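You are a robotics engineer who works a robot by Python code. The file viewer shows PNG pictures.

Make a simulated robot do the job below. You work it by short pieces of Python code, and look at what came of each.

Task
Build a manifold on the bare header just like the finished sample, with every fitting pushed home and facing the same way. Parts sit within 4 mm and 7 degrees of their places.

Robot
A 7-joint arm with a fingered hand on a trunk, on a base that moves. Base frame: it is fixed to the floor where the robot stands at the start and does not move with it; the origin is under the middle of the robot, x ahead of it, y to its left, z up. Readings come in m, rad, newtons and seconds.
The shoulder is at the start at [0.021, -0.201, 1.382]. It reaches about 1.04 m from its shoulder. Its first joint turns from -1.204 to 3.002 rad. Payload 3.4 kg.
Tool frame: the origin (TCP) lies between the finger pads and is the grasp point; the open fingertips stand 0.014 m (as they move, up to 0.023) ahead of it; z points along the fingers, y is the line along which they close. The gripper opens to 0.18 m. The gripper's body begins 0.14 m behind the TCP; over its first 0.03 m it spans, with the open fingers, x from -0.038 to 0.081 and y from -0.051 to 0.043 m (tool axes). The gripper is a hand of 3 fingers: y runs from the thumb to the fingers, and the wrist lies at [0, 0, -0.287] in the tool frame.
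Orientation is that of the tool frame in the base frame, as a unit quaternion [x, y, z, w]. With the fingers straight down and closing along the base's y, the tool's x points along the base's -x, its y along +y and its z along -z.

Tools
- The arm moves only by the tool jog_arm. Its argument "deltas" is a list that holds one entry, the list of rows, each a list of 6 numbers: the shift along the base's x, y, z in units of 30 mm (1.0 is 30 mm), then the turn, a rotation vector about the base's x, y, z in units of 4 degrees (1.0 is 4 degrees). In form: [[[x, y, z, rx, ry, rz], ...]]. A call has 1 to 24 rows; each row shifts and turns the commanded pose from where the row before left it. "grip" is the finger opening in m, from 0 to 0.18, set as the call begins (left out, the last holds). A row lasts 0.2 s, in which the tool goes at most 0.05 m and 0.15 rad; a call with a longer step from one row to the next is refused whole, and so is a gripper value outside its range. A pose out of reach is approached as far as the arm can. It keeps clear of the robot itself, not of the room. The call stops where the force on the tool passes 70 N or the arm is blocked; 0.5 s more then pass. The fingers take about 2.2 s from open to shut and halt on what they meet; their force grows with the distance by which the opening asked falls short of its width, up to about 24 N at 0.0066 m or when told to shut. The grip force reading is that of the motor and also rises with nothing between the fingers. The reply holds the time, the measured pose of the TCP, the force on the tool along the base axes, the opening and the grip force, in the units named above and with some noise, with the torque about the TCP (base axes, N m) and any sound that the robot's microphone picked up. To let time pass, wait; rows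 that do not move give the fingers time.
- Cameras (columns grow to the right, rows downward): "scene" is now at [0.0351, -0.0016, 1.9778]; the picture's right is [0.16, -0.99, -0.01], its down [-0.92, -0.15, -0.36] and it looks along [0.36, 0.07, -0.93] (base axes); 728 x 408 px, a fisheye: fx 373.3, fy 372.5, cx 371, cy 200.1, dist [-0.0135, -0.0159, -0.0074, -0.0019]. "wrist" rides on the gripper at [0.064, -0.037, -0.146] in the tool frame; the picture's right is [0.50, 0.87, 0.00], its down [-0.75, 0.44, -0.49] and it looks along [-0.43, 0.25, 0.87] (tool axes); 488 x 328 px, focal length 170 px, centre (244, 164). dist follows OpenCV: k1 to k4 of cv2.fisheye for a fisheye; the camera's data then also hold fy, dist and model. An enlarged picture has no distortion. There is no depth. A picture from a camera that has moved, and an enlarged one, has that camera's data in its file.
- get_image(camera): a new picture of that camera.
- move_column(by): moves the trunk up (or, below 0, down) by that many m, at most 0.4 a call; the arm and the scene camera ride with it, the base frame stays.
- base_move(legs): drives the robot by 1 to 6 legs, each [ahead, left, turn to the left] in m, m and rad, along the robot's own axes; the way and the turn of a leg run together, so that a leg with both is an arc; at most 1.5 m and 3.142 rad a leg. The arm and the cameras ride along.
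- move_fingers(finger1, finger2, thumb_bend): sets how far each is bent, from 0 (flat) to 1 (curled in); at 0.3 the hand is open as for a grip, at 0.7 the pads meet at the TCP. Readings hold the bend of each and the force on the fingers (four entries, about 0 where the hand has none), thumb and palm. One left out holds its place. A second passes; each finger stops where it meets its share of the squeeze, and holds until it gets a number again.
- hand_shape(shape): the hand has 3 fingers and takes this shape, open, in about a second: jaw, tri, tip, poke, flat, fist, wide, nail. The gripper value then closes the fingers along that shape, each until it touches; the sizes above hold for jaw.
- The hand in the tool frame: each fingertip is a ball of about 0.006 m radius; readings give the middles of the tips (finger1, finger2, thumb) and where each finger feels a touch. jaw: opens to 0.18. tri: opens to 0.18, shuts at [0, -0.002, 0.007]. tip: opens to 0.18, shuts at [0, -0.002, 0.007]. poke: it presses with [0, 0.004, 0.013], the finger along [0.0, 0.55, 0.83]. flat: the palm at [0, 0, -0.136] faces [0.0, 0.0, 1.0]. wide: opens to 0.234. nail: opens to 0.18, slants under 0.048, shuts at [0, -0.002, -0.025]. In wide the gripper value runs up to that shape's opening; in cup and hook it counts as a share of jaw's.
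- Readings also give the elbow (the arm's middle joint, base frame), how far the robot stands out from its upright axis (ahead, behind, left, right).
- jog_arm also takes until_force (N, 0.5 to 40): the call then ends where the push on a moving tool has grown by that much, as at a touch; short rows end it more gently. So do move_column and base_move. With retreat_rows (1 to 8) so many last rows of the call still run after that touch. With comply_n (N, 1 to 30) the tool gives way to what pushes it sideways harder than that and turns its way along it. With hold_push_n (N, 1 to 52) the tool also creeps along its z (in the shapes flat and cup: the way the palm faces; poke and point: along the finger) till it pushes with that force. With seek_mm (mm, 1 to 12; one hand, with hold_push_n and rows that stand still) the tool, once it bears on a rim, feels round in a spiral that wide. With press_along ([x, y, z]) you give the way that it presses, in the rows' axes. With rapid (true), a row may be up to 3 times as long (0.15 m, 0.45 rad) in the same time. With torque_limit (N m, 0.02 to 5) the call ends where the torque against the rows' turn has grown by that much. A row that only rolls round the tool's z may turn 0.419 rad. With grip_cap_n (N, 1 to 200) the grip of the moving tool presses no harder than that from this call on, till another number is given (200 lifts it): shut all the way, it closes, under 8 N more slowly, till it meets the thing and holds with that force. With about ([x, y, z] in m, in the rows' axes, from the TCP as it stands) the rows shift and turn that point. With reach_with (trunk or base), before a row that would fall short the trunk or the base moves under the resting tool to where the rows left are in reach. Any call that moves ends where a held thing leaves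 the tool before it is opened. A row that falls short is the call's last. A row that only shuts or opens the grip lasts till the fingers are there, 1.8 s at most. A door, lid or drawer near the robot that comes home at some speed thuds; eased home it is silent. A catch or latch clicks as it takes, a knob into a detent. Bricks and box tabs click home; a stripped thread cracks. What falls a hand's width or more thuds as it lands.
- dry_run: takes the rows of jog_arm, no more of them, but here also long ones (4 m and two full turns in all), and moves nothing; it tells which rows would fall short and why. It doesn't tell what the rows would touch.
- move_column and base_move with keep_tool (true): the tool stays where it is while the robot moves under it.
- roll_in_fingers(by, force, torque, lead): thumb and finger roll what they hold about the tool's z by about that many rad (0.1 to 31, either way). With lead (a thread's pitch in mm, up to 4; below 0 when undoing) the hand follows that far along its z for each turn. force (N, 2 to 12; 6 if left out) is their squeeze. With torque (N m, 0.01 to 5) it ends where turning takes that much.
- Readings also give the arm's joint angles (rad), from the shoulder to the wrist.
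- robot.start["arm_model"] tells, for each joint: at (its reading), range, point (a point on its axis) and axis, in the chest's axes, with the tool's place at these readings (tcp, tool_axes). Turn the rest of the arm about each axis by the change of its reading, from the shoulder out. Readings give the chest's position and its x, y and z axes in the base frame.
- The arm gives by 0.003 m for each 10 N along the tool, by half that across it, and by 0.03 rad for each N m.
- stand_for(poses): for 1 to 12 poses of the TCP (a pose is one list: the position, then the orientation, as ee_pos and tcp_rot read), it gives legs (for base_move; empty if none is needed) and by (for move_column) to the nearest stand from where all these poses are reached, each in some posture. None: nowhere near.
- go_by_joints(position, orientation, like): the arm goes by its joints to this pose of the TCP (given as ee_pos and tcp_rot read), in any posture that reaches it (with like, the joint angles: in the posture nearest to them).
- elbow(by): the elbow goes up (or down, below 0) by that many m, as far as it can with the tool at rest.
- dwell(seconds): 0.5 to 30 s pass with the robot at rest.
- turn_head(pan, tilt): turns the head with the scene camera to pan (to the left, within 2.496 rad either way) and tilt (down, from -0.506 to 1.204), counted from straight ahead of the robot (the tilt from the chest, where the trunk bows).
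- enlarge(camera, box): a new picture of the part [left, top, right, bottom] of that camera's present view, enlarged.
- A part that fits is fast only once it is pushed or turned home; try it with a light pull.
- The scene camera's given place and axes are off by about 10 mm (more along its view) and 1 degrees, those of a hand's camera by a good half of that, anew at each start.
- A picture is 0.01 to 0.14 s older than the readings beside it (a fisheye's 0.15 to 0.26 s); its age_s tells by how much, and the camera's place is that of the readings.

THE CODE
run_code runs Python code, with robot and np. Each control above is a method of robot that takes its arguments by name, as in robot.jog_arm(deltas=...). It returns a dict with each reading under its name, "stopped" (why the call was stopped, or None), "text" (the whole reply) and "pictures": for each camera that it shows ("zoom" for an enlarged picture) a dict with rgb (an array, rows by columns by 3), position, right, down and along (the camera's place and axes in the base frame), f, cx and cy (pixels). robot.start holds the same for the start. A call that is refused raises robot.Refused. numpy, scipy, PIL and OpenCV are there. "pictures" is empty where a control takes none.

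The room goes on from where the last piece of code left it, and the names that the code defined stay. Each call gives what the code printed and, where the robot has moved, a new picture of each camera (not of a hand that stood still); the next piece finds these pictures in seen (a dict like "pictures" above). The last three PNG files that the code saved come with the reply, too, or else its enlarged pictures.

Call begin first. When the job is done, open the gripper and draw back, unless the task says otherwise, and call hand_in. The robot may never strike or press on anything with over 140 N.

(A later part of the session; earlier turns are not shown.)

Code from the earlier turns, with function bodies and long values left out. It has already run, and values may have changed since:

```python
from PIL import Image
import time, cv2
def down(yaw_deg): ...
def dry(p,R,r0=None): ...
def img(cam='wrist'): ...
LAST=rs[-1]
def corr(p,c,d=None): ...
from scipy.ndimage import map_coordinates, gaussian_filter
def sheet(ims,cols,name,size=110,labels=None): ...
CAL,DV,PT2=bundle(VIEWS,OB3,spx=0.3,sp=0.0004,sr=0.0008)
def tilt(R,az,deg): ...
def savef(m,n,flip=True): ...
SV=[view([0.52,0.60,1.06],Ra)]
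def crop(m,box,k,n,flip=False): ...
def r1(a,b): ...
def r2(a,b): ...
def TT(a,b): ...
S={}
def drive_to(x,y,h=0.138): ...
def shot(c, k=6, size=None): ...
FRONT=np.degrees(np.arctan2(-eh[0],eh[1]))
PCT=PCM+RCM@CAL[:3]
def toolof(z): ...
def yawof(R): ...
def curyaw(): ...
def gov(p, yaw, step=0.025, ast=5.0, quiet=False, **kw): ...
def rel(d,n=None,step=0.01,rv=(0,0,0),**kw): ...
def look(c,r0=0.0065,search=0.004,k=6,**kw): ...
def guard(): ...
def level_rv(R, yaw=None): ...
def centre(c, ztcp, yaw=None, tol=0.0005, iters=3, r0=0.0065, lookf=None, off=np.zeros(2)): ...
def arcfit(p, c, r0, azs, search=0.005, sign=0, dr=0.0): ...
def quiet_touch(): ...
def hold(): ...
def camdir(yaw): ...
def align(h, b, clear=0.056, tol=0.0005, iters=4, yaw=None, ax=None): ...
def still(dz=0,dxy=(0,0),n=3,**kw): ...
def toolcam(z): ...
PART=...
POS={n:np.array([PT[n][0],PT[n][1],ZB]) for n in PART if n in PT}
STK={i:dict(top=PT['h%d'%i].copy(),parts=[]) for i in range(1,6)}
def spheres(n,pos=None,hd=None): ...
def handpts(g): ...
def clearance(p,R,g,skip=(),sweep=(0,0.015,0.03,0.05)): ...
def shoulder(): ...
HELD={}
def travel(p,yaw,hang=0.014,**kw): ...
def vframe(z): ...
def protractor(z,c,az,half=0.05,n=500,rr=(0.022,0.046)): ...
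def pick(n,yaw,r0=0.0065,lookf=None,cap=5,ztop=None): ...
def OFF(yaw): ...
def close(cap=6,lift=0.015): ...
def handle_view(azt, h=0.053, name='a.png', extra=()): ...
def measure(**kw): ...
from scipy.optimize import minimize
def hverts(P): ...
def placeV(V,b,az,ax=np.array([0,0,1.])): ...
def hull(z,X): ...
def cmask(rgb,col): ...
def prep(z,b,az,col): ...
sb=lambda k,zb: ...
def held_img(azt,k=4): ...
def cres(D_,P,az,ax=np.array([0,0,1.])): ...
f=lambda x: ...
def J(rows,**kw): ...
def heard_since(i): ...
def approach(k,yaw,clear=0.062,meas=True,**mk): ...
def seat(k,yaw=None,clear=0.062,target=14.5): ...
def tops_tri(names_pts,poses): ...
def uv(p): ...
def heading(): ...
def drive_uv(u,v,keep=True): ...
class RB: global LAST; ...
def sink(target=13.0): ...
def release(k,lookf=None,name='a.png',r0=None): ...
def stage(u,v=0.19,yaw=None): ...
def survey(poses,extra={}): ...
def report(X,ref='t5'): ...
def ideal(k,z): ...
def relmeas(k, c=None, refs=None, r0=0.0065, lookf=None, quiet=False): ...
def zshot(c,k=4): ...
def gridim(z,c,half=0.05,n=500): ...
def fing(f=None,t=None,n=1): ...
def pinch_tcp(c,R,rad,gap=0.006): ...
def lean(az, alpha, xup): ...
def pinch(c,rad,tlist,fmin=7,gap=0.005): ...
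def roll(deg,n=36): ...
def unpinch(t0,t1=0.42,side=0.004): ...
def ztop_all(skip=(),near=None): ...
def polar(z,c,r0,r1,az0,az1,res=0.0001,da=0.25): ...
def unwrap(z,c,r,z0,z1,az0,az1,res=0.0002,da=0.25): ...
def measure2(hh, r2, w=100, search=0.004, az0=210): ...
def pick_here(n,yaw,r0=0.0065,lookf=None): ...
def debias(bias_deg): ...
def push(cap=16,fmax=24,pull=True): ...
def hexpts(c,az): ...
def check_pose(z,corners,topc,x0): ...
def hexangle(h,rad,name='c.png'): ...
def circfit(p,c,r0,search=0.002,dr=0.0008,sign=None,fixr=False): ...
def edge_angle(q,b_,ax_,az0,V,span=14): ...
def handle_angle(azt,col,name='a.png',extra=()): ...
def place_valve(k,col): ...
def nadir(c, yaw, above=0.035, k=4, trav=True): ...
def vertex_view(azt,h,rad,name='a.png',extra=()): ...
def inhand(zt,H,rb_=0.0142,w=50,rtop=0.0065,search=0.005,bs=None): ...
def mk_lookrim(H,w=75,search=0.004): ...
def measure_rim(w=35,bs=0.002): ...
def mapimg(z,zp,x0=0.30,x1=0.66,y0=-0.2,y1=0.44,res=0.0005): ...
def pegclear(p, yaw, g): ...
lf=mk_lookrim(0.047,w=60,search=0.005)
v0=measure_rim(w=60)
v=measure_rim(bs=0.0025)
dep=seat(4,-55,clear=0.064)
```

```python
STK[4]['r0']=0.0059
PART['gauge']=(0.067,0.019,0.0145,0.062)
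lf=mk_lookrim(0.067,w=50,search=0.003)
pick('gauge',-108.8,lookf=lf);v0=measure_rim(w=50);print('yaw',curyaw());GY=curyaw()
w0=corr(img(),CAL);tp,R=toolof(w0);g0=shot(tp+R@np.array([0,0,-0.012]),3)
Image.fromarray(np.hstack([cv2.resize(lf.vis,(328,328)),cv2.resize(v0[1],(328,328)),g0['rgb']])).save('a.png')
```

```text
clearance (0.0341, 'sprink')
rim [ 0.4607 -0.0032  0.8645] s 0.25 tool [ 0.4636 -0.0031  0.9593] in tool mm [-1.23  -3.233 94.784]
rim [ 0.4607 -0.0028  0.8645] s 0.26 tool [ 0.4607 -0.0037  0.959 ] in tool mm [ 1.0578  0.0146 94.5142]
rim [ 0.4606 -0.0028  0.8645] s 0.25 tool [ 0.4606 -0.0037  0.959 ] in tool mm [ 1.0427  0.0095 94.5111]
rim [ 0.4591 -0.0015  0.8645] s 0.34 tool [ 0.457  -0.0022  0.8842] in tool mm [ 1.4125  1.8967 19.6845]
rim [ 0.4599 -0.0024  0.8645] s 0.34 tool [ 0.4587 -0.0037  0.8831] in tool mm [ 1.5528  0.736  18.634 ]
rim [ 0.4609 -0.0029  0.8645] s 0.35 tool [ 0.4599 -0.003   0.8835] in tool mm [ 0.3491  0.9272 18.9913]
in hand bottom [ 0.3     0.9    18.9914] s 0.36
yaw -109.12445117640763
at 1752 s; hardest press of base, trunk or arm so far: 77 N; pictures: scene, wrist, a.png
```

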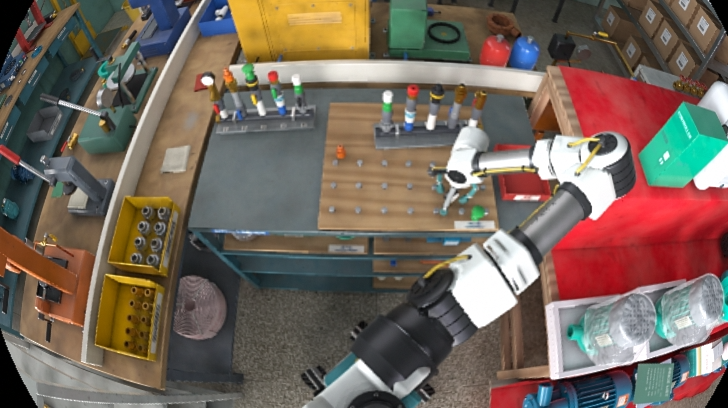

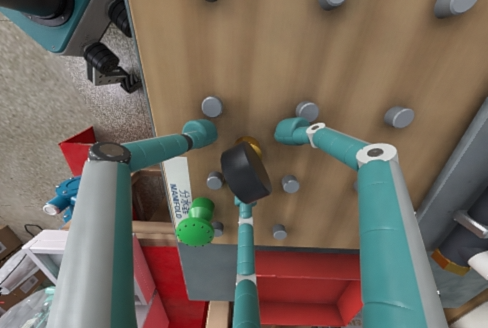

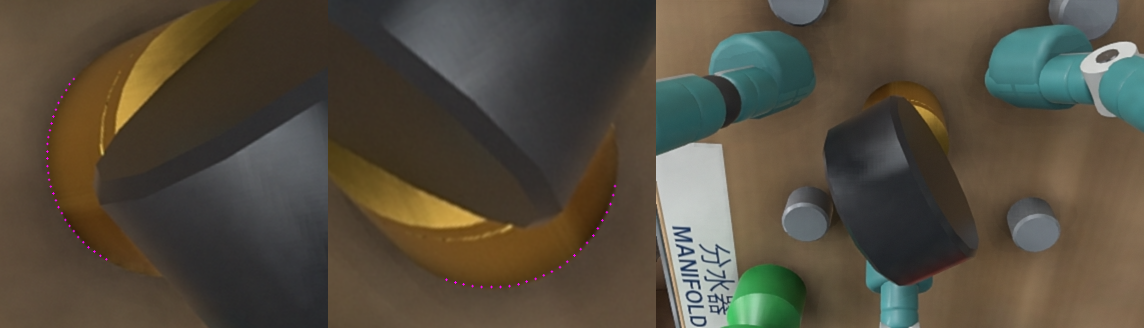

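```python
def dialverts(R_=23.4,T_=10.0,hc=43.5,ch=1.2):
    t=np.radians(np.arange(0,360,15));V=[]
    for d,r in ((T_,R_-ch),(T_-ch,R_),(-T_+ch,R_),(-T_,R_-ch)): V+=[[d,r*np.cos(a),hc+r*np.sin(a)] for a in t]
    return np.array(V)/1000
def fit_dial(q,b,az0,name=None,fix_tilt=False):
    g=gaussian_filter(np.log(q['rgb'].astype(float)+10),(1.5,1.5,0));G=[np.gradient(g[...,k]) for k in range(3)];V=dialverts()
    def pts(x):
        ax=np.array([np.radians(x[1]),np.radians(x[2]),1]);ax/=np.linalg.norm(ax);return hull(q,placeV(V,b+[0,0,x[3]/1000],x[0],ax)).astype(float)
    def sc(x):
        U=pts(x);tot=[]
        for i in range(len(U)):
            e=U[(i+1)%len(U)]-U[i];L=np.linalg.norm(e)
            if L<1: continue
            t=(np.arange(int(L))+0.5)[:,None]/int(L);P=U[i]+e*t;nr=np.array([e[1],-e[0]])/L
            tot.append(np.sqrt(np.sqrt(sum((map_coordinates(gx,P.T[::-1],order=1)*nr[0]+map_coordinates(gy,P.T[::-1],order=1)*nr[1])**2 for gy,gx in G))))
        return -np.concatenate(tot).mean()+0.002*x[3]**2
    best=None
    for da in (-4,0,4):
        x0=np.array([az0+da,0,0,0.]);s=minimize(sc,x0,method='Nelder-Mead',options=dict(initial_simplex=np.vstack([x0,x0+np.diag([2,1,1,0.7])]),xatol=0.05,fatol=1e-4))
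        if best is None or s.fun<best.fun: best=s
    im=q['rgb'].copy();cv2.polylines(im,[(pts(best.x)*16).astype(np.int32)],True,(255,0,255),1,cv2.LINE_AA,4)
    print('dial az,tiltx,tilty,dz',best.x,'%.2f'%-best.fun);return best.x,im
q,D=vframe(g0);x0,i0=fit_dial(q,D@HELD['b'],330)
close(cap=8);v=measure_rim()
w0=corr(img(),CAL);tp,R=toolof(w0);g1=shot(tp+R@np.array([0,0,-0.012]),3);q,D=vframe(g1);x1,i1=fit_dial(q,D@HELD['b'],330)
Image.fromarray(np.hstack([i0,i1,cv2.resize(v[1],(328,328))])).save('a.png')
```

```text
dial az,tiltx,tilty,dz [332.9864   0.3331   0.099    0.9045] 0.36
open 0.0252 ff [5.7, 5.4, 0.0, 0.0, 5.0, 0.0] tips [[0.0167, 0.0092, 0.0069], [-0.0179, 0.0102, 0.0068], [0.0, -0.0171, 0.0074]] touch [[0.0114, 0.0067, 0.0068], [-0.0138, 0.008, 0.0071], [-0.0003, -0.0137, 0.0057]]
open 0.0236 ff [8.0, 7.4, 0.1, 0.0, 7.1, 0.1] tips [[0.0159, 0.0088, 0.0088], [-0.0167, 0.0099, 0.007], [0.0, -0.0171, 0.0074]] touch [[0.0116, 0.007, 0.0077], [-0.0136, 0.0079, 0.0067], [0.0005, -0.0125, 0.0061]]
in hand bottom [-0.2     0.9    18.9914] s 0.25
dial az,tiltx,tilty,dz [332.8518  -0.6525   1.6371   0.8117] 0.37
at 1757 s; hardest press of base, trunk or arm so far: 77 N; pictures: scene, wrist, a.png
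```

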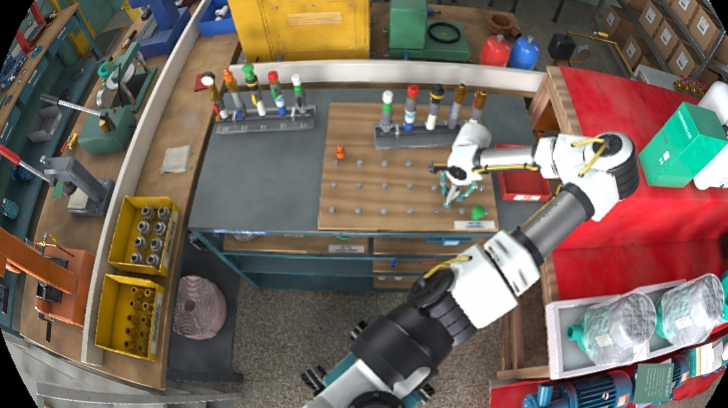

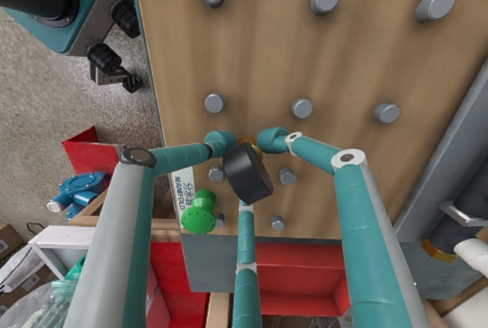

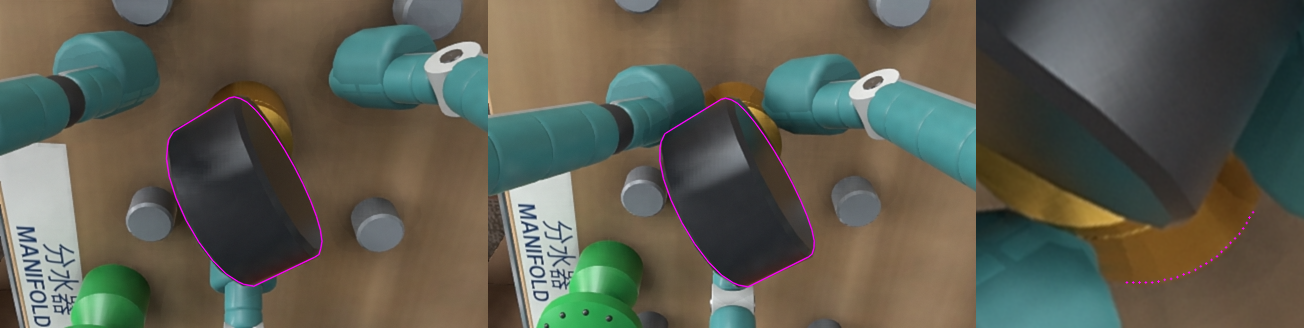

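```python
yw=FRONT-331+360
stage(-0.045,yaw=yw)
approach(1,yw,clear=0.064,meas=False);v=measure_rim()
w0=corr(img(),CAL);tp,R=toolof(w0);g1=shot(tp+R@np.array([0,0,-0.012]),3);q,D=vframe(g1);x1,i1=fit_dial(q,D@HELD['b'],332)
Image.fromarray(np.hstack([i1,cv2.resize(v[1],(328,328))])).save('b.png')
dt=np.radians(x1[1:3]-x0[1:3]);HELD['top']=HELD['b']+HELD['H']*np.array([-dt[0],dt[1],-1]);yw=FRONT-(330.7+x1[0]-x0[0])+360;print(yw,LAST['joint angles'])
def lookdial(c,r0=None):
    z=shot(c-[0,0,0.023],4);x,im=fit_dial(z,c-[0,0,0.067],FRONT);tp,R=toolof(z);Image.fromarray(im).save('c.png')
    return c+0.067*np.array([*np.radians(x[1:3]),0]),tp,R,z,im,1
dep=seat(1,yw,clear=0.064)
if dep>3 and push(): z=release(1,lookf=lookdial)
```

```text
base uv [-0.0417  0.1875] head 52.0 shoulder uv [0.1138 0.0627] ee [0.5905, 0.1425, 1.1616] elbow [0.3929, -0.164, 1.3889]
clearance at seat (0.0181, 'check')
open 0.024 ff [8.1, 8.8, 0.1, 0.1, 5.5, 0.0] tips [[0.0136, 0.009, 0.0081], [-0.0167, 0.0099, 0.007], [-0.0003, -0.0158, 0.0069]] touch [[0.0122, 0.0075, 0.0078], [-0.014, 0.0079, 0.0074], [0.0001, -0.0129, 0.0054]]
in hand bottom [-0.4     1.     18.9914] s 0.45
dial az,tiltx,tilty,dz [332.4021  -0.1154   1.6967   0.0954] 0.37
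43.15657365280259 [0.51, 1.805, -0.37, 1.295, 1.724, -1.756, -1.763]
look [ 0.751  -0.0675  1.0741] r 6.65 s 0.37 tool [ 0.7509 -0.0701  1.1559] in tool mm [-2.1988  2.2915 81.7624]
   err mm [0.8906 1.3981 1.1788] deg [1.2185 1.3726 0.7942]
look [ 0.751  -0.0686  1.0741] r 6.65 s 0.41 tool [ 0.7515 -0.0699  1.1566] in tool mm [-1.1859 -1.1918 82.5036]
   err mm [0.3796 0.0462 0.4502] deg [-0.1062 -0.0881  0.3904]
depth 14.3 [0.26, -0.2, -0.41]
  >> heard: snap
  push 13.8:0.9 14.0:2.9 13.7:5.2 13.8:6.2 14.0:8.5 [0.18, 0.13, 8.47]
  pull: depth 12.9 [-1.33, -0.31, -3.85]
  again: depth 13.9 [0.17, -0.56, 5.77]
snap True [-0.78, 0.02, 4.01]
dial az,tiltx,tilty,dz [15.1764  0.111   2.2734  0.1429] 0.37
top off spigot mm [0.1298 2.6585]
at 1812 s; hardest press of base, trunk or arm so far: 77 N; pictures: scene, wrist, b.png, c.png, a.png
```

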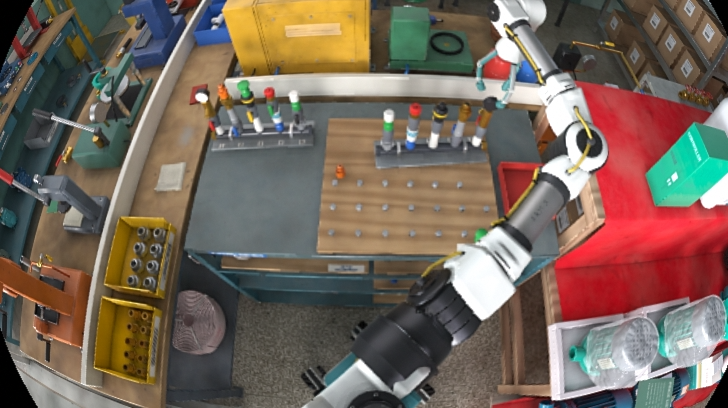

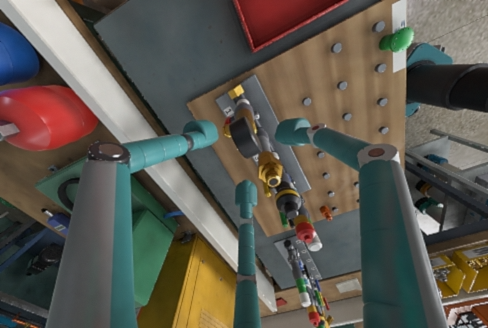

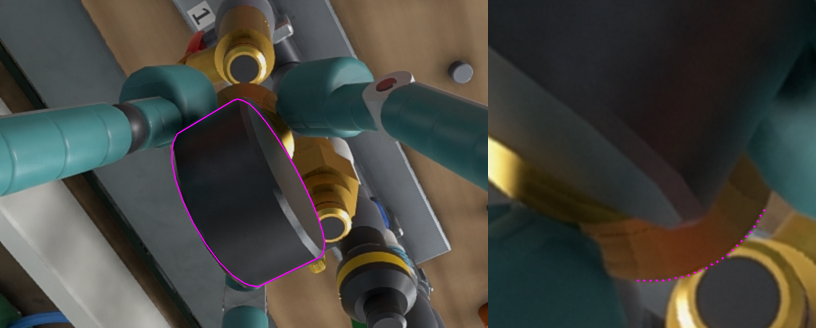

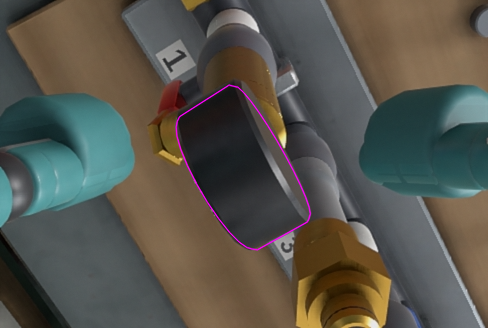

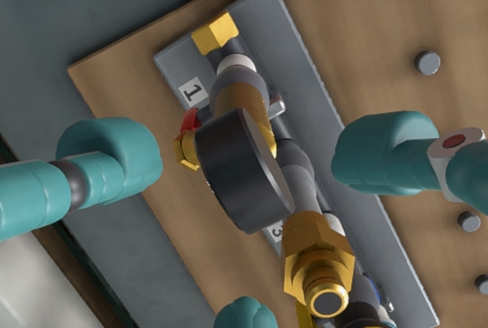

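```python
stage(-0.11,yaw=-20)
c=POS['orange']+[0,0,0.049];zo=nadir(c,-20,0.05,k=6);cc,r,s,_=circfit(zo,c,0.0044,search=0.005);print(cc,r,s);POS['orange'][:2]=cc[:2]
c=POS['sprink']+[0,0,0.046];gov([0.56,0.2,1.05],-20,quiet=True);zk=nadir(c,-20,0.06,k=6,trav=False)
sheet([gridim(zo,POS['orange']+[0,0,0.027],0.025,500),gridim(zk,c,0.025,500),gridim(SV[2],S['sprink'],0.025,500)],3,'a.png',500)
```

```text
base uv [-0.1153  0.191 ] head 51.9 shoulder uv [0.0457 0.0653] ee [0.5954, 0.1448, 1.1755] elbow [0.3362, -0.1191, 1.4523]
[0.5866 0.3624 0.9135] 0.004350000000000001 0.4138526661787007
at 1837 s; hardest press of base, trunk or arm so far: 77 N; pictures: scene, wrist, a.png
```

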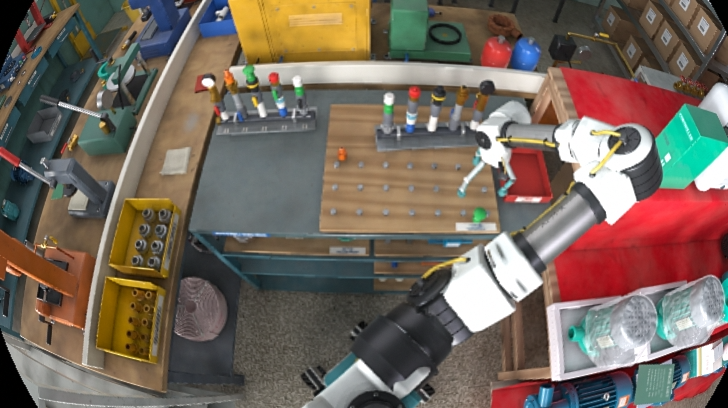

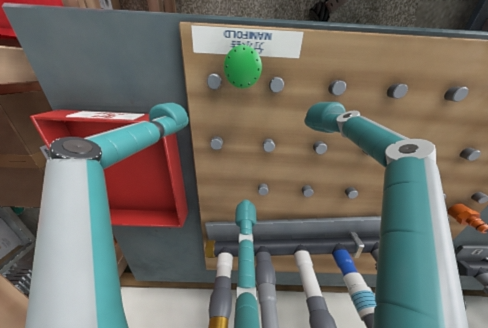

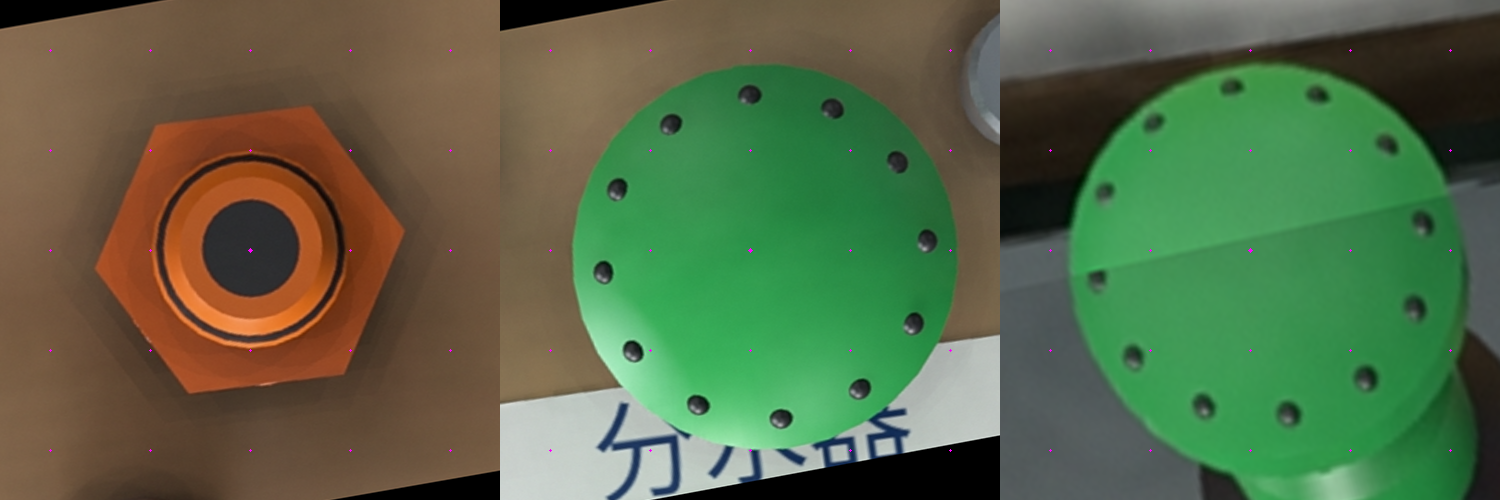

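```python
POS['sprink'][:2]=[0.4219,-0.0910]
PART['orange']=(0.049,0.029,0.0156,0.046)
gov([0.48,-0.05,1.06],-20,quiet=True)
pick('orange',-23,r0=0.00435);v0=measure(bs=0.002,w=60);a0=hexangle(0.027,0.0156,'b.png')
close();v=measure(bs=0.002,w=35);a1=hexangle(0.027,0.0156);sheet(v0[2:]+v,4,'a.png',330)
```

```text
clearance (0.1041, 'wcap')
look [0.5845 0.3622 0.9135] r 4.35 s 0.38 tool [0.5867 0.3646 0.9396] in tool mm [ 1.1174 -3.1851 26.0797]
look [0.5833 0.3608 0.9135] r 4.35 s 0.38 tool [0.5841 0.3603 0.9419] in tool mm [ 0.9535  0.1035 28.3856]
look [0.5834 0.3608 0.9135] r 4.35 s 0.37 tool [0.5841 0.3602 0.9419] in tool mm [ 0.9368  0.1273 28.3849]
look [0.5842 0.3607 0.9135] r 4.35 s 0.39 tool [0.5845 0.3602 0.8946] in tool mm [  0.4196   0.2775 -18.8896]
in hand top [  0.425    0.275  -18.8896] bottom [ 0.3125  0.2375 30.1104] tilt deg [-0.1315 -0.0438] r 4.30 s 0.37 0.36
hex vertex at 5.0 rel. to yaw
open 0.0238 ff [6.2, 6.0, 0.1, 0.1, 5.8, 0.0] tips [[0.0162, 0.009, 0.0078], [-0.0165, 0.0085, 0.0069], [0.0002, -0.0187, 0.0072]] touch [[0.0121, 0.0061, 0.0068], [-0.0124, 0.0069, 0.007], [-0.0005, -0.0139, 0.0078]]
open 0.0235 ff [6.1, 5.9, 0.1, 0.0, 5.8, 0.1] tips [[0.0162, 0.009, 0.0078], [-0.0165, 0.0085, 0.0069], [0.0002, -0.0187, 0.0072]] touch [[0.0119, 0.0062, 0.0067], [-0.0121, 0.0069, 0.0069], [0.0003, -0.0141, 0.0063]]
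in hand top [  0.725    0.625  -18.8896] bottom [ 1.0625 -0.3875 30.1104] tilt deg [ 0.3946 -1.1839] r 4.30 s 0.36 0.51
hex vertex at 5.0 rel. to yaw
at 1859 s; hardest press of base, trunk or arm so far: 77 N; pictures: scene, wrist, b.png, c.png, a.png
```

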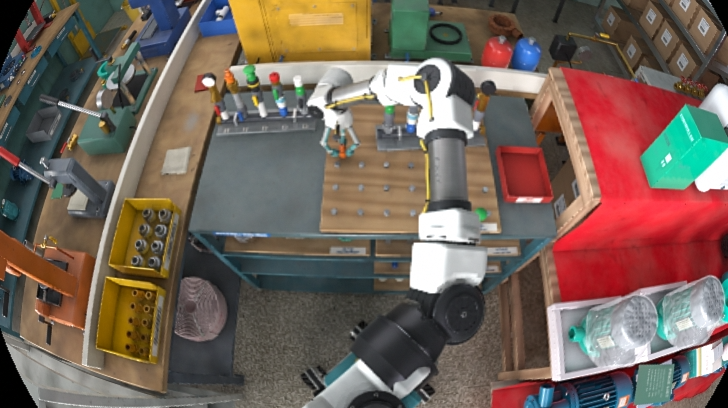

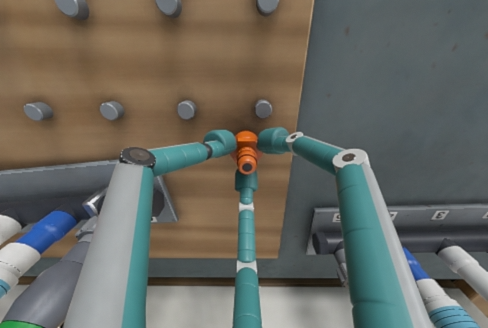

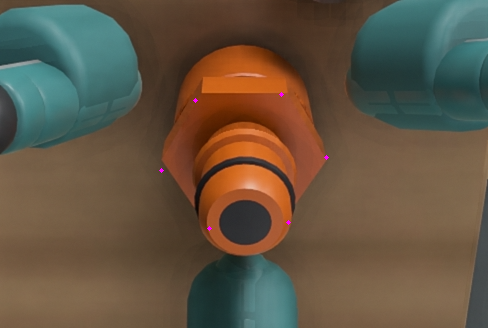

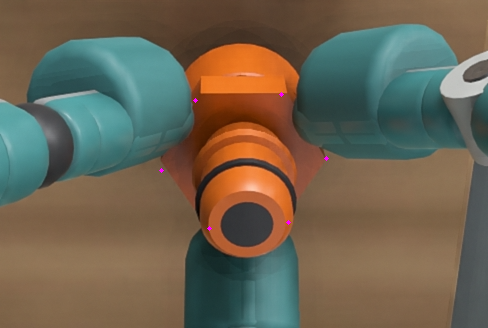

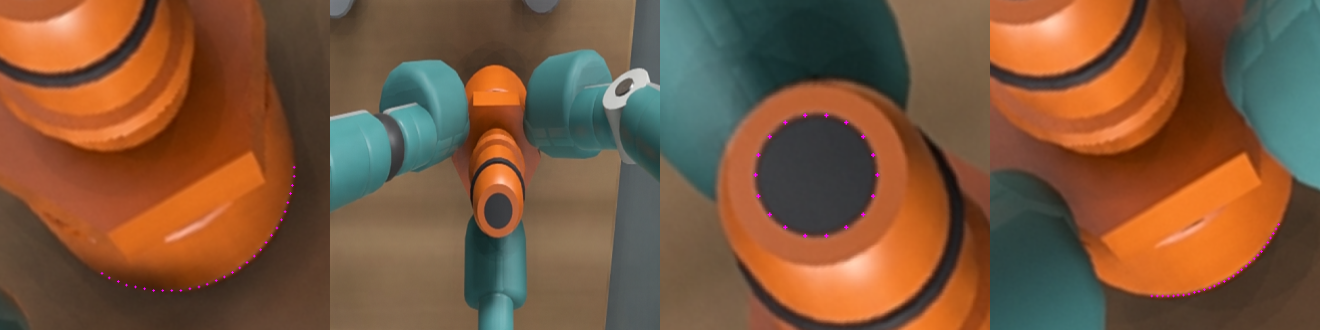

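```python
stage(-0.045,yaw=-46.7)
v=approach(2,-46.7,clear=0.062,bs=0.002,w=35);sheet(v,3,'b.png',330)
dep=seat(2,-46.7,clear=0.062)
if dep>3 and push(): z=release(2)
print(LAST['chest position'])
```

```text
base uv [-0.0435  0.1874] head 51.9 shoulder uv [0.1161 0.063 ] ee [0.5981, 0.1482, 1.1942] elbow [0.3779, -0.148, 1.4618]
clearance at seat (0.0248, 'reg')
open 0.0245 ff [6.6, 6.2, 0.1, 0.1, 6.0, 0.0] tips [[0.016, 0.0083, 0.0069], [-0.0153, 0.0092, 0.0073], [0.0002, -0.0187, 0.0072]] touch [[0.0119, 0.006, 0.0067], [-0.0123, 0.007, 0.0063], [-0.0006, -0.0137, 0.0075]]
in hand top [  0.45    -0.25   -18.8896] bottom [ 0.725  -0.525  30.1104] tilt deg [ 0.3216 -0.3216] r 4.30 s 0.41 0.51
look [0.734  0.0052 1.1065] r 6.65 s 0.27 tool [0.7335 0.0062 1.1964] in tool mm [-0.9466 -0.0104 89.9691]
   err mm [ 1.212  -1.2171  2.1504] deg [ 0.2159 -0.499   0.016 ]
look [0.7329 0.0062 1.1065] r 6.65 s 0.37 tool [0.7333 0.006  1.199 ] in tool mm [ 0.8611 -0.4153 92.4915]
   err mm [ 0.1714  0.0337 -0.3786] deg [ 0.0781 -0.1922  0.057 ]
!! jog_arm stopped in row 14: the force on the tool changed by as much as was ask
depth 4.6 [0.15, -0.09, 1.98]
  >> heard: snap
  push 5.1:2.5 5.6:4.3 6.1:5.0 9.1:5.0 9.5:4.5 11.3:5.6 11.8:7.8 9.5:8.2 9.9:9.3 11.7:10.4 11.7:12.2 11.9:12.7 13.6:14.3 13.9:16.0 14.1:15.9 17.1:12.6 [0.15, -0.22, 12.58]
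  pull: depth 14.6 [-0.69, 0.17, -4.73]
  again: depth 17.1 [0.33, 0.42, 7.1]
snap True [0.2, -0.12, 3.76]
look [0.7331 0.006  1.1412] r 4.35 s 0.42 tool [0.734  0.0066 1.1717] in tool mm [ 0.4445 -1.1629 30.5017]
top off spigot mm [ 0.2   -0.175]
[-0.0551, 0.1826, 1.3]
at 1917 s; hardest press of base, trunk or arm so far: 77 N; pictures: scene, wrist, b.png, a.png
```

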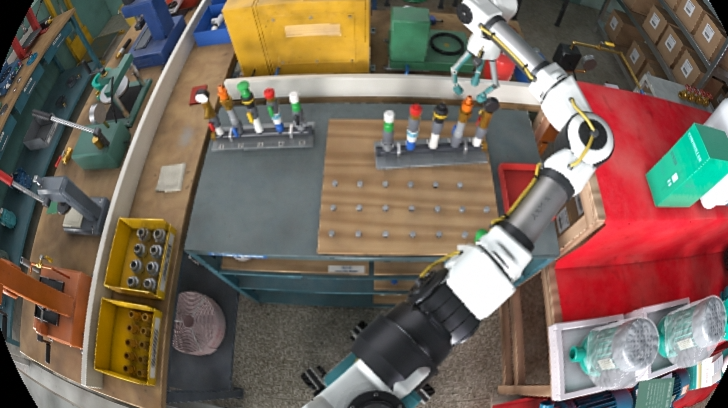

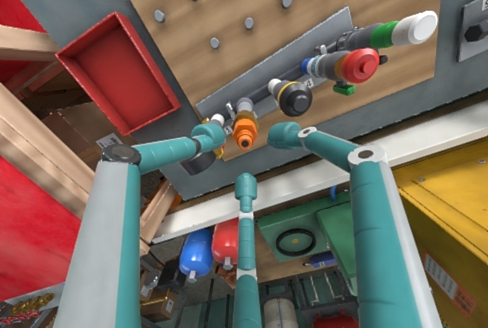

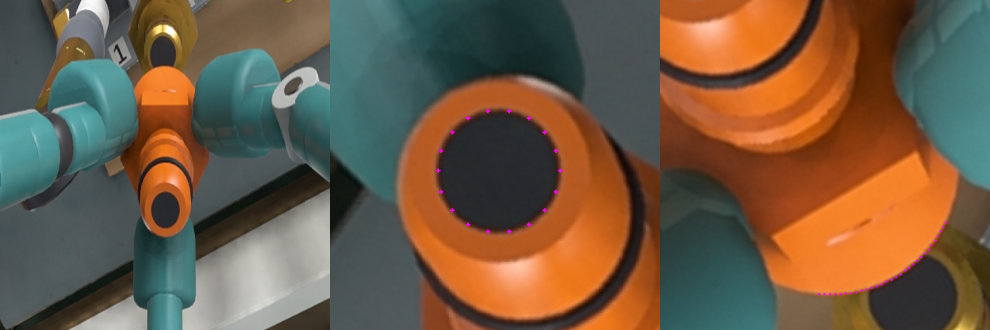

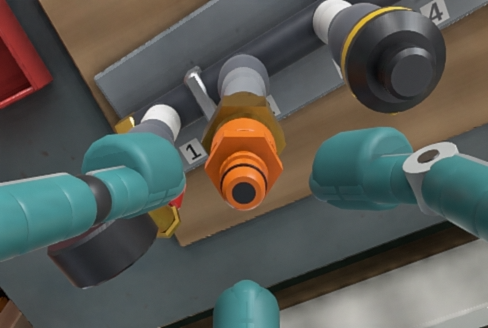

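```python
STK[2]['r0']=0.00435
PART['sprink']=(0.046,0.0185,0.019,0.053)
stage(-0.13,yaw=-32)
lf=mk_lookrim(0.046,w=55,search=0.003)
pick('sprink',-32,lookf=lf);v0=measure_rim(w=55)
def headfit(zt):
    w0=corr(img(),CAL);tp,R=toolof(w0);z=shot(tp+R@np.array([0,0,zt]),5);q,D=vframe(z)
    b,r,s,vis=arcfit(q,D@np.array([0.0008,0.0006,zt]),0.0187,np.linspace(30-100,30+100,80),search=0.004,dr=0.0005);print('head',D.T@b*1000,r,s);return D.T@b,vis
h0,i0=headfit(HELD['zt']+0.003)
close();v=measure_rim();h1,i1=headfit(HELD['zt']+0.003);sheet([v0[1],i0,v[0],v[1],i1],5,'a.png',290)
```

```text
base uv [-0.1256  0.1939] head 51.9 shoulder uv [0.0303 0.0652] ee [0.5891, 0.1467, 1.19] elbow [0.3234, -0.1099, 1.4527]
clearance (0.2337, 'rvalve')
rim [ 0.4213 -0.0909  0.8645] s 0.34 tool [ 0.4243 -0.0906  0.9386] in tool mm [ 1.9509 -2.0587 74.0817]
rim [ 0.4212 -0.0908  0.8645] s 0.34 tool [ 0.4211 -0.0922  0.9382] in tool mm [ 1.114   1.0445 73.651 ]
rim [ 0.4212 -0.0908  0.8645] s 0.33 tool [ 0.4211 -0.0922  0.9382] in tool mm [ 1.1005  1.0222 73.6511]
rim [ 0.4225 -0.0914  0.8645] s 0.35 tool [ 0.422  -0.0935  0.8836] in tool mm [ 0.6851  2.1039 19.0664]
rim [ 0.4205 -0.0915  0.8645] s 0.35 tool [ 0.4216 -0.0921  0.8834] in tool mm [ 1.2312 -0.0025 18.8782]
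rim [ 0.4211 -0.0898  0.8645] s 0.35 tool [ 0.4213 -0.0906  0.8833] in tool mm [ 0.5764  0.471  18.7543]
in hand bottom [ 0.6     0.6    18.7547] s 0.32
head [  0.9      0.2    -24.2453] 0.019200000000000002 0.3397325717205166
open 0.0244 ff [3.8, 4.3, 0.1, 0.1, 4.7, 0.1] tips [[0.0171, 0.0098, 0.0068], [-0.0161, 0.0099, 0.0072], [-0.0002, -0.0177, 0.0065]] touch [[0.0131, 0.0076, 0.007], [-0.0143, 0.0085, 0.0073], [0.0, -0.0126, 0.0077]]
open 0.0241 ff [3.9, 4.4, 0.0, 0.1, 4.6, 0.0] tips [[0.0171, 0.0098, 0.0068], [-0.0161, 0.0099, 0.0072], [-0.0002, -0.0177, 0.0065]] touch [[0.0127, 0.0068, 0.0071], [-0.0128, 0.0078, 0.0078], [-0.0008, -0.0126, 0.0068]]
in hand bottom [ 0.6     1.2    18.7547] s 0.39
head [  0.7      1.5    -24.2453] 0.019200000000000002 0.366961225219767
at 1949 s; hardest press of base, trunk or arm so far: 77 N; pictures: scene, wrist, a.png
```

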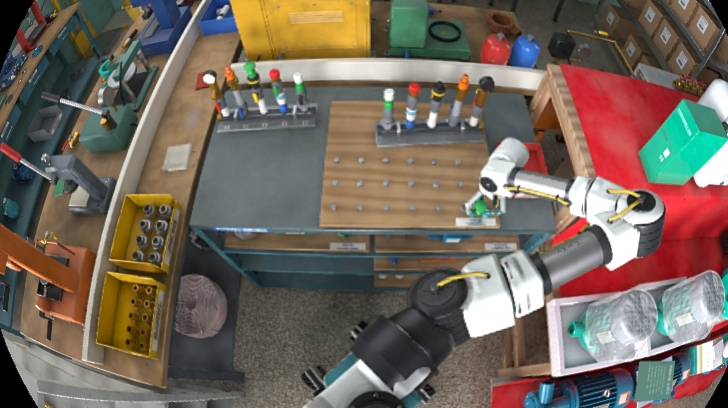

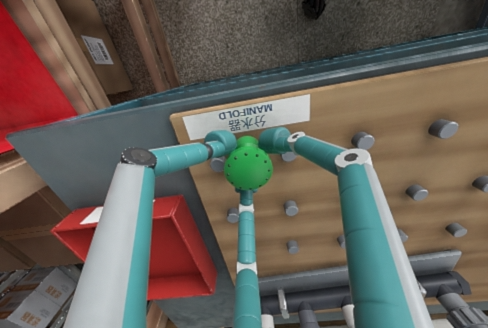

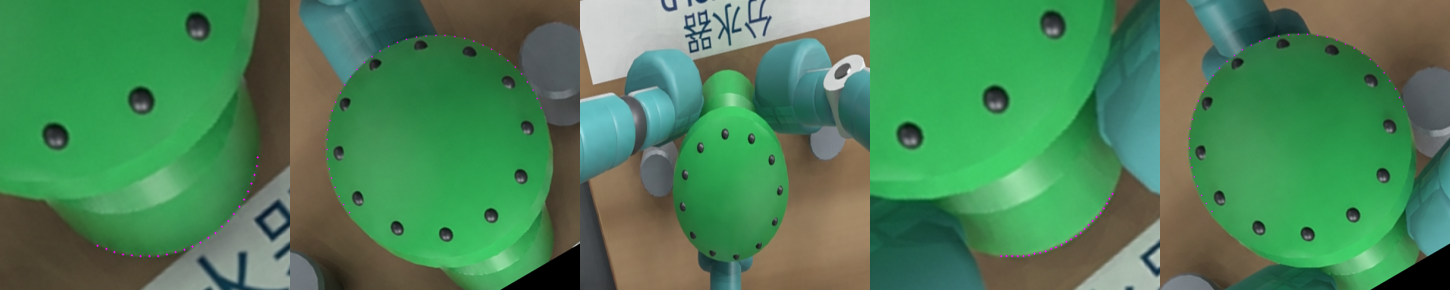

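```python
stage(-0.045,yaw=-54)
approach(3,-54,clear=0.064,meas=False)
ims=measure_rim()
cc,tp,R,z,vis,s=look(STK[3]['top'],0.0078,search=0.006)
from PIL import Image
Image.fromarray(z['rgb']).save('a.png');Image.fromarray(vis).resize((600,600)).save('b.png');Image.fromarray(ims[0]).save('c.png')
```

```text
base uv [-0.048   0.1903] head 51.8 shoulder uv [0.1108 0.0608] ee [0.5835, 0.1439, 1.1947] elbow [0.3796, -0.1561, 1.4245]
clearance at seat (0.0239, 'relief')
open 0.0236 ff [4.5, 5.5, 0.0, 0.1, 5.7, 0.0] tips [[0.0165, 0.01, 0.007], [-0.0171, 0.0092, 0.0068], [0.0002, -0.0169, 0.0068]] touch [[0.0131, 0.0075, 0.0067], [-0.0146, 0.0073, 0.0071], [-0.0002, -0.0139, 0.0069]]
in hand bottom [ 0.3     1.1    18.7547] s 0.42
look [0.7189 0.0785 1.1061] r 7.85 s 0.20 tool [0.7192 0.0787 1.1876] in tool mm [-0.0573 -0.62   81.453 ]
at 1967 s; hardest press of base, trunk or arm so far: 77 N; pictures: scene, wrist, a.png, b.png, c.png
```

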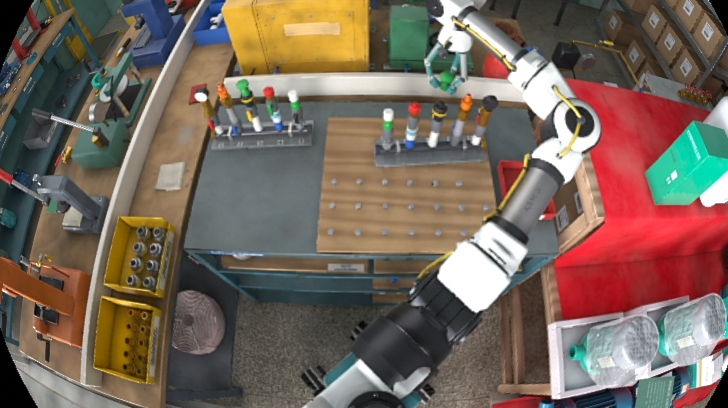

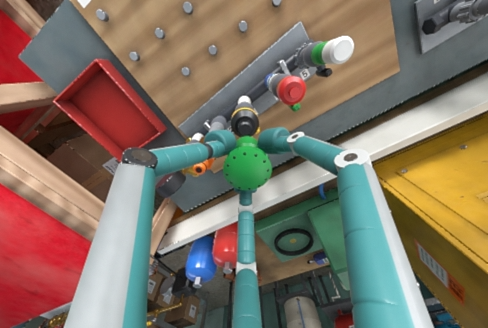

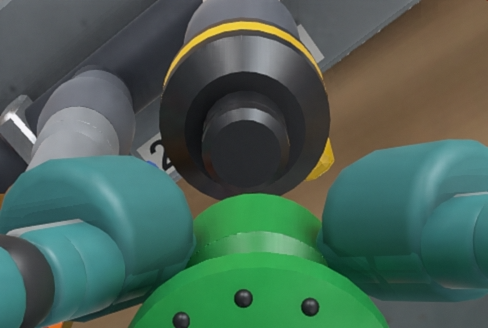

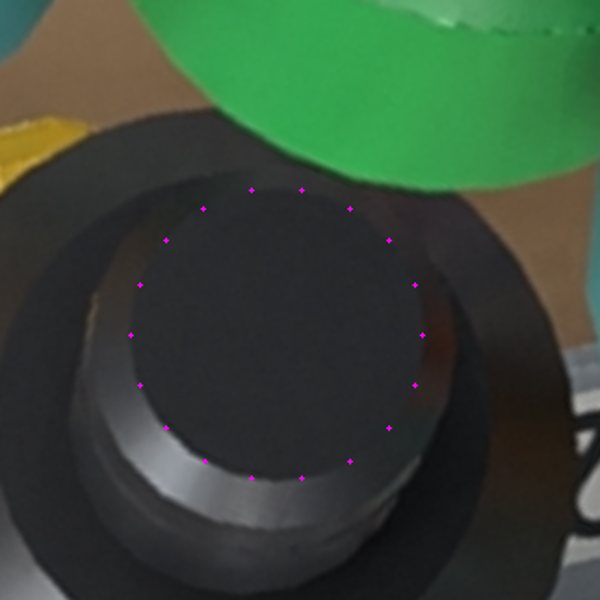

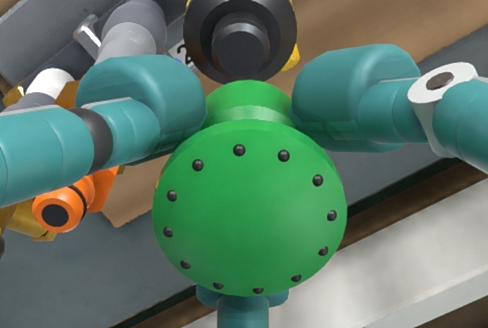

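```python
look.__defaults__=(0.0078,0.004,6)
dep=seat(3,-54,clear=0.064)
print(dep, heard_since(HELD['i0']))
```

```text
look [0.7189 0.0785 1.1061] r 7.85 s 0.20 tool [0.7192 0.0787 1.1876] in tool mm [-0.072  -0.5998 81.4531]
   err mm [-0.9313 -1.0302  1.2998] deg [-0.1893  0.1588  0.0903]
look [0.7186 0.0775 1.1061] r 7.85 s 0.20 tool [0.718  0.0763 1.1871] in tool mm [ 0.584   0.7264 80.9295]
   err mm [-0.1435  0.3217  1.8309] deg [-0.2207  0.2302  0.0324]
depth 14.5 [0.4, 0.28, -0.02]
14.530923663197859 []
at 1978 s; hardest press of base, trunk or arm so far: 77 N; pictures: scene, wrist, 2903_zoom.png, 2908_zoom.png
```

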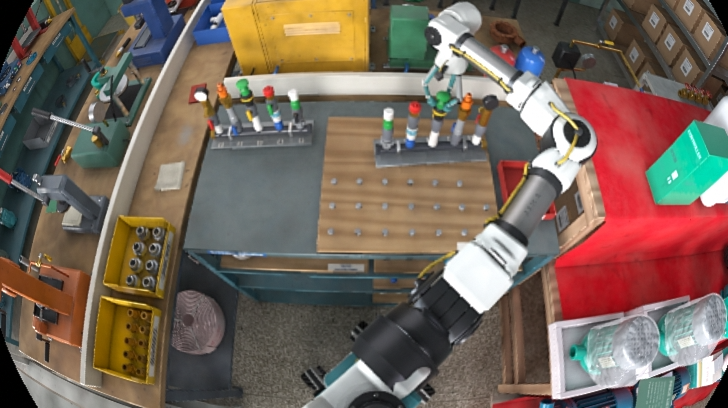

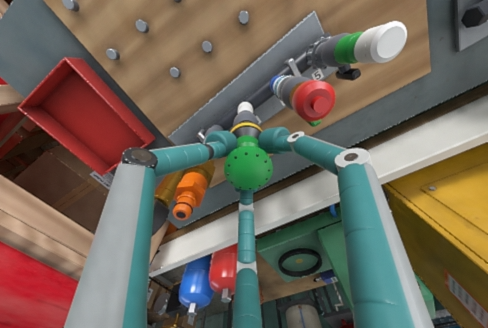

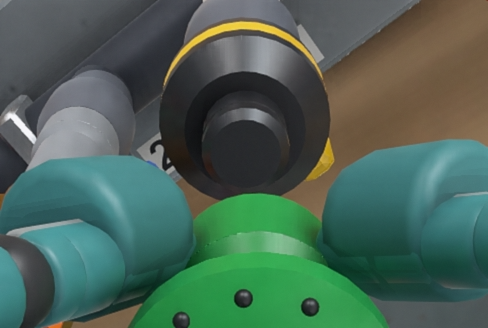

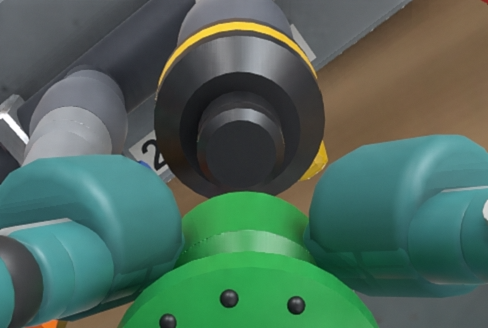

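```python
ok=push()
print(LAST['ee_pos'], ideal(3,0))
```

```text
>> heard: snap
  push 14.9:1.1 15.1:2.9 15.1:5.2 15.3:6.5 15.4:8.2 [-0.22, -0.17, 8.17]
  pull: depth 14.4 [-0.52, -0.1, -3.01]
  again: depth 15.1 [0.02, 0.01, 5.48]
snap True [-0.69, 0.04, 3.93]
[0.7188, 0.0759, 1.1106] [0.7161 0.0787 0.    ]
at 1991 s; hardest press of base, trunk or arm so far: 77 N; pictures: scene, wrist
```

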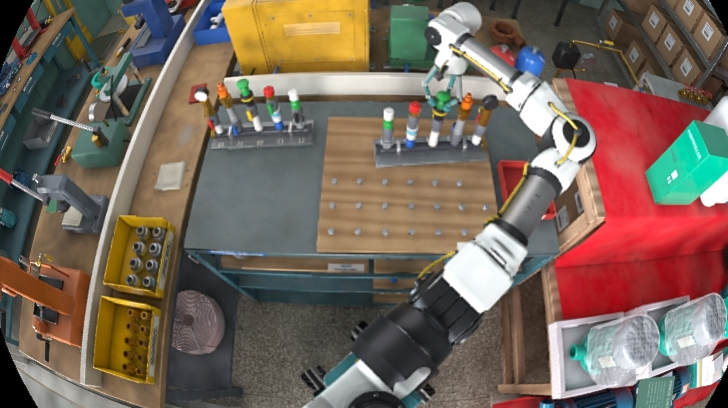

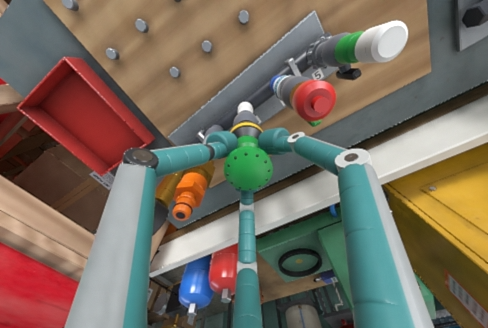

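```python
r=still(0.0015);print(r['ee_pos'],r['mean force'])
for i in range(3):
    r=still(0,dxy=(-0.001,0.0005));print(r['ee_pos'],r['mean force'],r['ft_torque'])
```

```text
[0.719, 0.0761, 1.1109] [-0.83, 0.33, 0.63]
[0.7172, 0.0769, 1.1098] [0.5, 0.26, -0.03] [-0.01, 0.0, 0.03]
[0.7171, 0.076, 1.1105] [0.3, -0.51, 0.77] [-0.04, -0.01, 0.02]
[0.7165, 0.0785, 1.1099] [0.37, -1.02, 1.41] [-0.02, -0.03, -0.01]
at 1996 s; hardest press of base, trunk or arm so far: 77 N; pictures: scene, wrist
```

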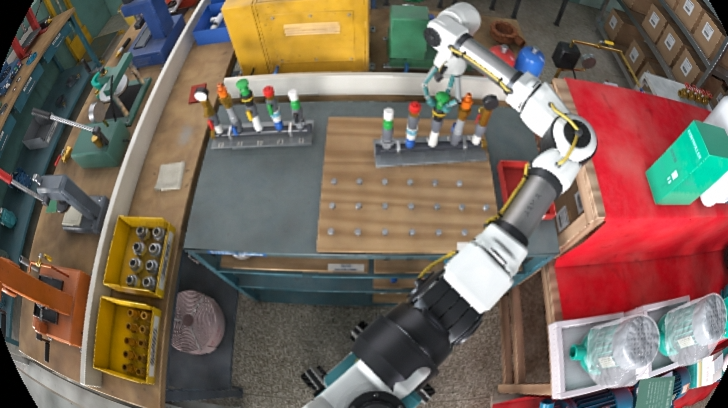

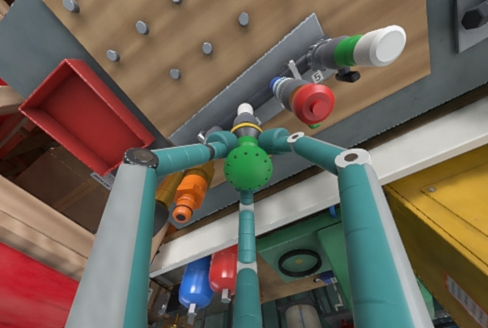

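```python
HELD['h']=np.array([0.7170,0.0788,1.1061])
def look_head(c,r0=None):
    z=shot(c-[0,0,0.003],5);cc,r,s,vis=arcfit(z,c-[0,0,0.003],0.0187,np.linspace(0,360,90),search=0.005,dr=0.0005);tp,R=toolof(z)
    print('head',cc,r,s);return cc+[0,0,0.003],tp,R,z,vis,s
z=release(3,lookf=look_head)
look.__defaults__=(0.0065,0.004,6)
print(STK)
```

```text
head [0.7149 0.0784 1.1348] 0.019200000000000002 0.24002563112295874
top off spigot mm [-2.1 -0.4]
{1: {'top': array([ 0.7511, -0.0673,  1.1268]), 'parts': ['wshort', 'rvalve', 'strain', 'gauge']}, 2: {'top': array([0.733 , 0.0061, 1.1412]), 'parts': ['bvalve', 'glong', 'check', 'orange'], 'r0': 0.00435}, 3: {'top': array([0.7159, 0.0786, 1.1378]), 'parts': ['wlong', 'yvalve', 'reg', 'sprink'], 'r0': 0.0078}, 4: {'top': array([0.7014, 0.1524, 1.107 ]), 'parts': ['bcoup', 'filt', 'gvalve', 'relief'], 'r0': 0.0059}, 5: {'top': array([0.6848, 0.2259, 1.0778]), 'parts': ['union', 'kvalve', 'gcoup', 'wcap'], 'r0': 0.0109}}
at 2003 s; hardest press of base, trunk or arm so far: 77 N; pictures: scene, wrist, a.png
```

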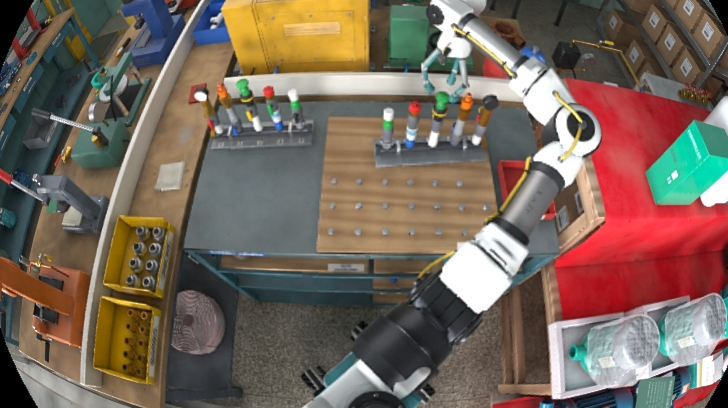

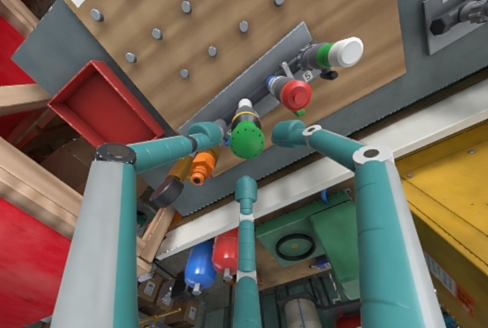

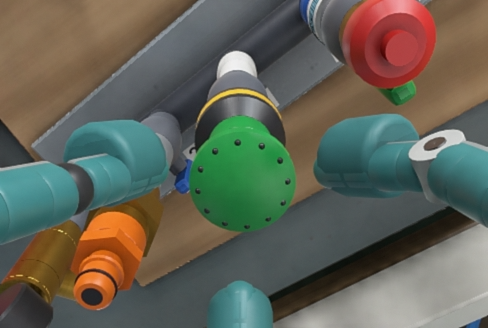

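```python
def campose(az,dist,zc,zl,k=3,al=None):
    # camera looks toward azimuth az at stack k
    c=ideal(k,zl);a=np.radians(az);s=np.array([np.cos(a),np.sin(a),0]);cp=c-s*dist;cp[2]=zc
    off=np.degrees(np.arctan2(dist,zc-zl))
    R=tilt(down(az-30),az,off-30 if al is None else al)
    return cp-R.as_matrix()@PCT,R
print(np.round(tilt(down(0),30,20).as_matrix()[:,2],2))
for az in (13,53,-27,-50):
    p,R=campose(az,0.29,1.17,1.03)
    print(az,p,R.as_matrix()[:,2],clearance(p,R,0.16,sweep=(0,0.05,0.1)));print(dry(p,R)[:400])
print(POS['wshort'],POS['sprink'])
```

```text
[ 0.3   0.17 -0.94]
13 [0.5681 0.046  1.0941] [ 0.5481  0.1265 -0.8268] (0.0502, 'sprink')
would fall short: row 6 (row 6: joint 2, 4 at its end (1 is at the shoulder); short by 0.02 m and 0.105 rad; another posture of the arm reaches the last pose; with reach_with the robot looks for a place from which the rows are in reach)
fingertips at the last pose, as now bent (base frame): [[0.552, 0.072, 1.077], [0.598, 0.053, 1.105], [0.565, 0.016, 1.077]]
53 [ 0.6237 -0.0415  1.0941] [ 0.3385  0.4493 -0.8268] (0.0428, 'orange')
every row is in reach
fingertips at the last pose, as now bent (base frame): [[0.594, -0.032, 1.077], [0.642, -0.017, 1.105], [0.641, -0.066, 1.077]]
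-27 [0.5817 0.1488 1.0941] [ 0.5012 -0.2554 -0.8268] (0.05, 'sprink')
every row is in reach
fingertips at the last pose, as now bent (base frame): [[0.586, 0.179, 1.077], [0.609, 0.135, 1.105], [0.56, 0.128, 1.077]]
-50 [0.6198 0.1957 1.0941] [ 0.3616 -0.4309 -0.8268] (0.0285, 'wcap')
every row is in reach
fingertips at the last pose, as now bent (base frame): [[0.636, 0.222, 1.077], [0.639, 0.172, 1.105], [0.591, 0.185, 1.077]]
[ 0.7488 -0.0683  0.9085] [0.717  0.0788 1.0918]
at 2003 s; hardest press of base, trunk or arm so far: 77 N; pictures: scene, wrist
```

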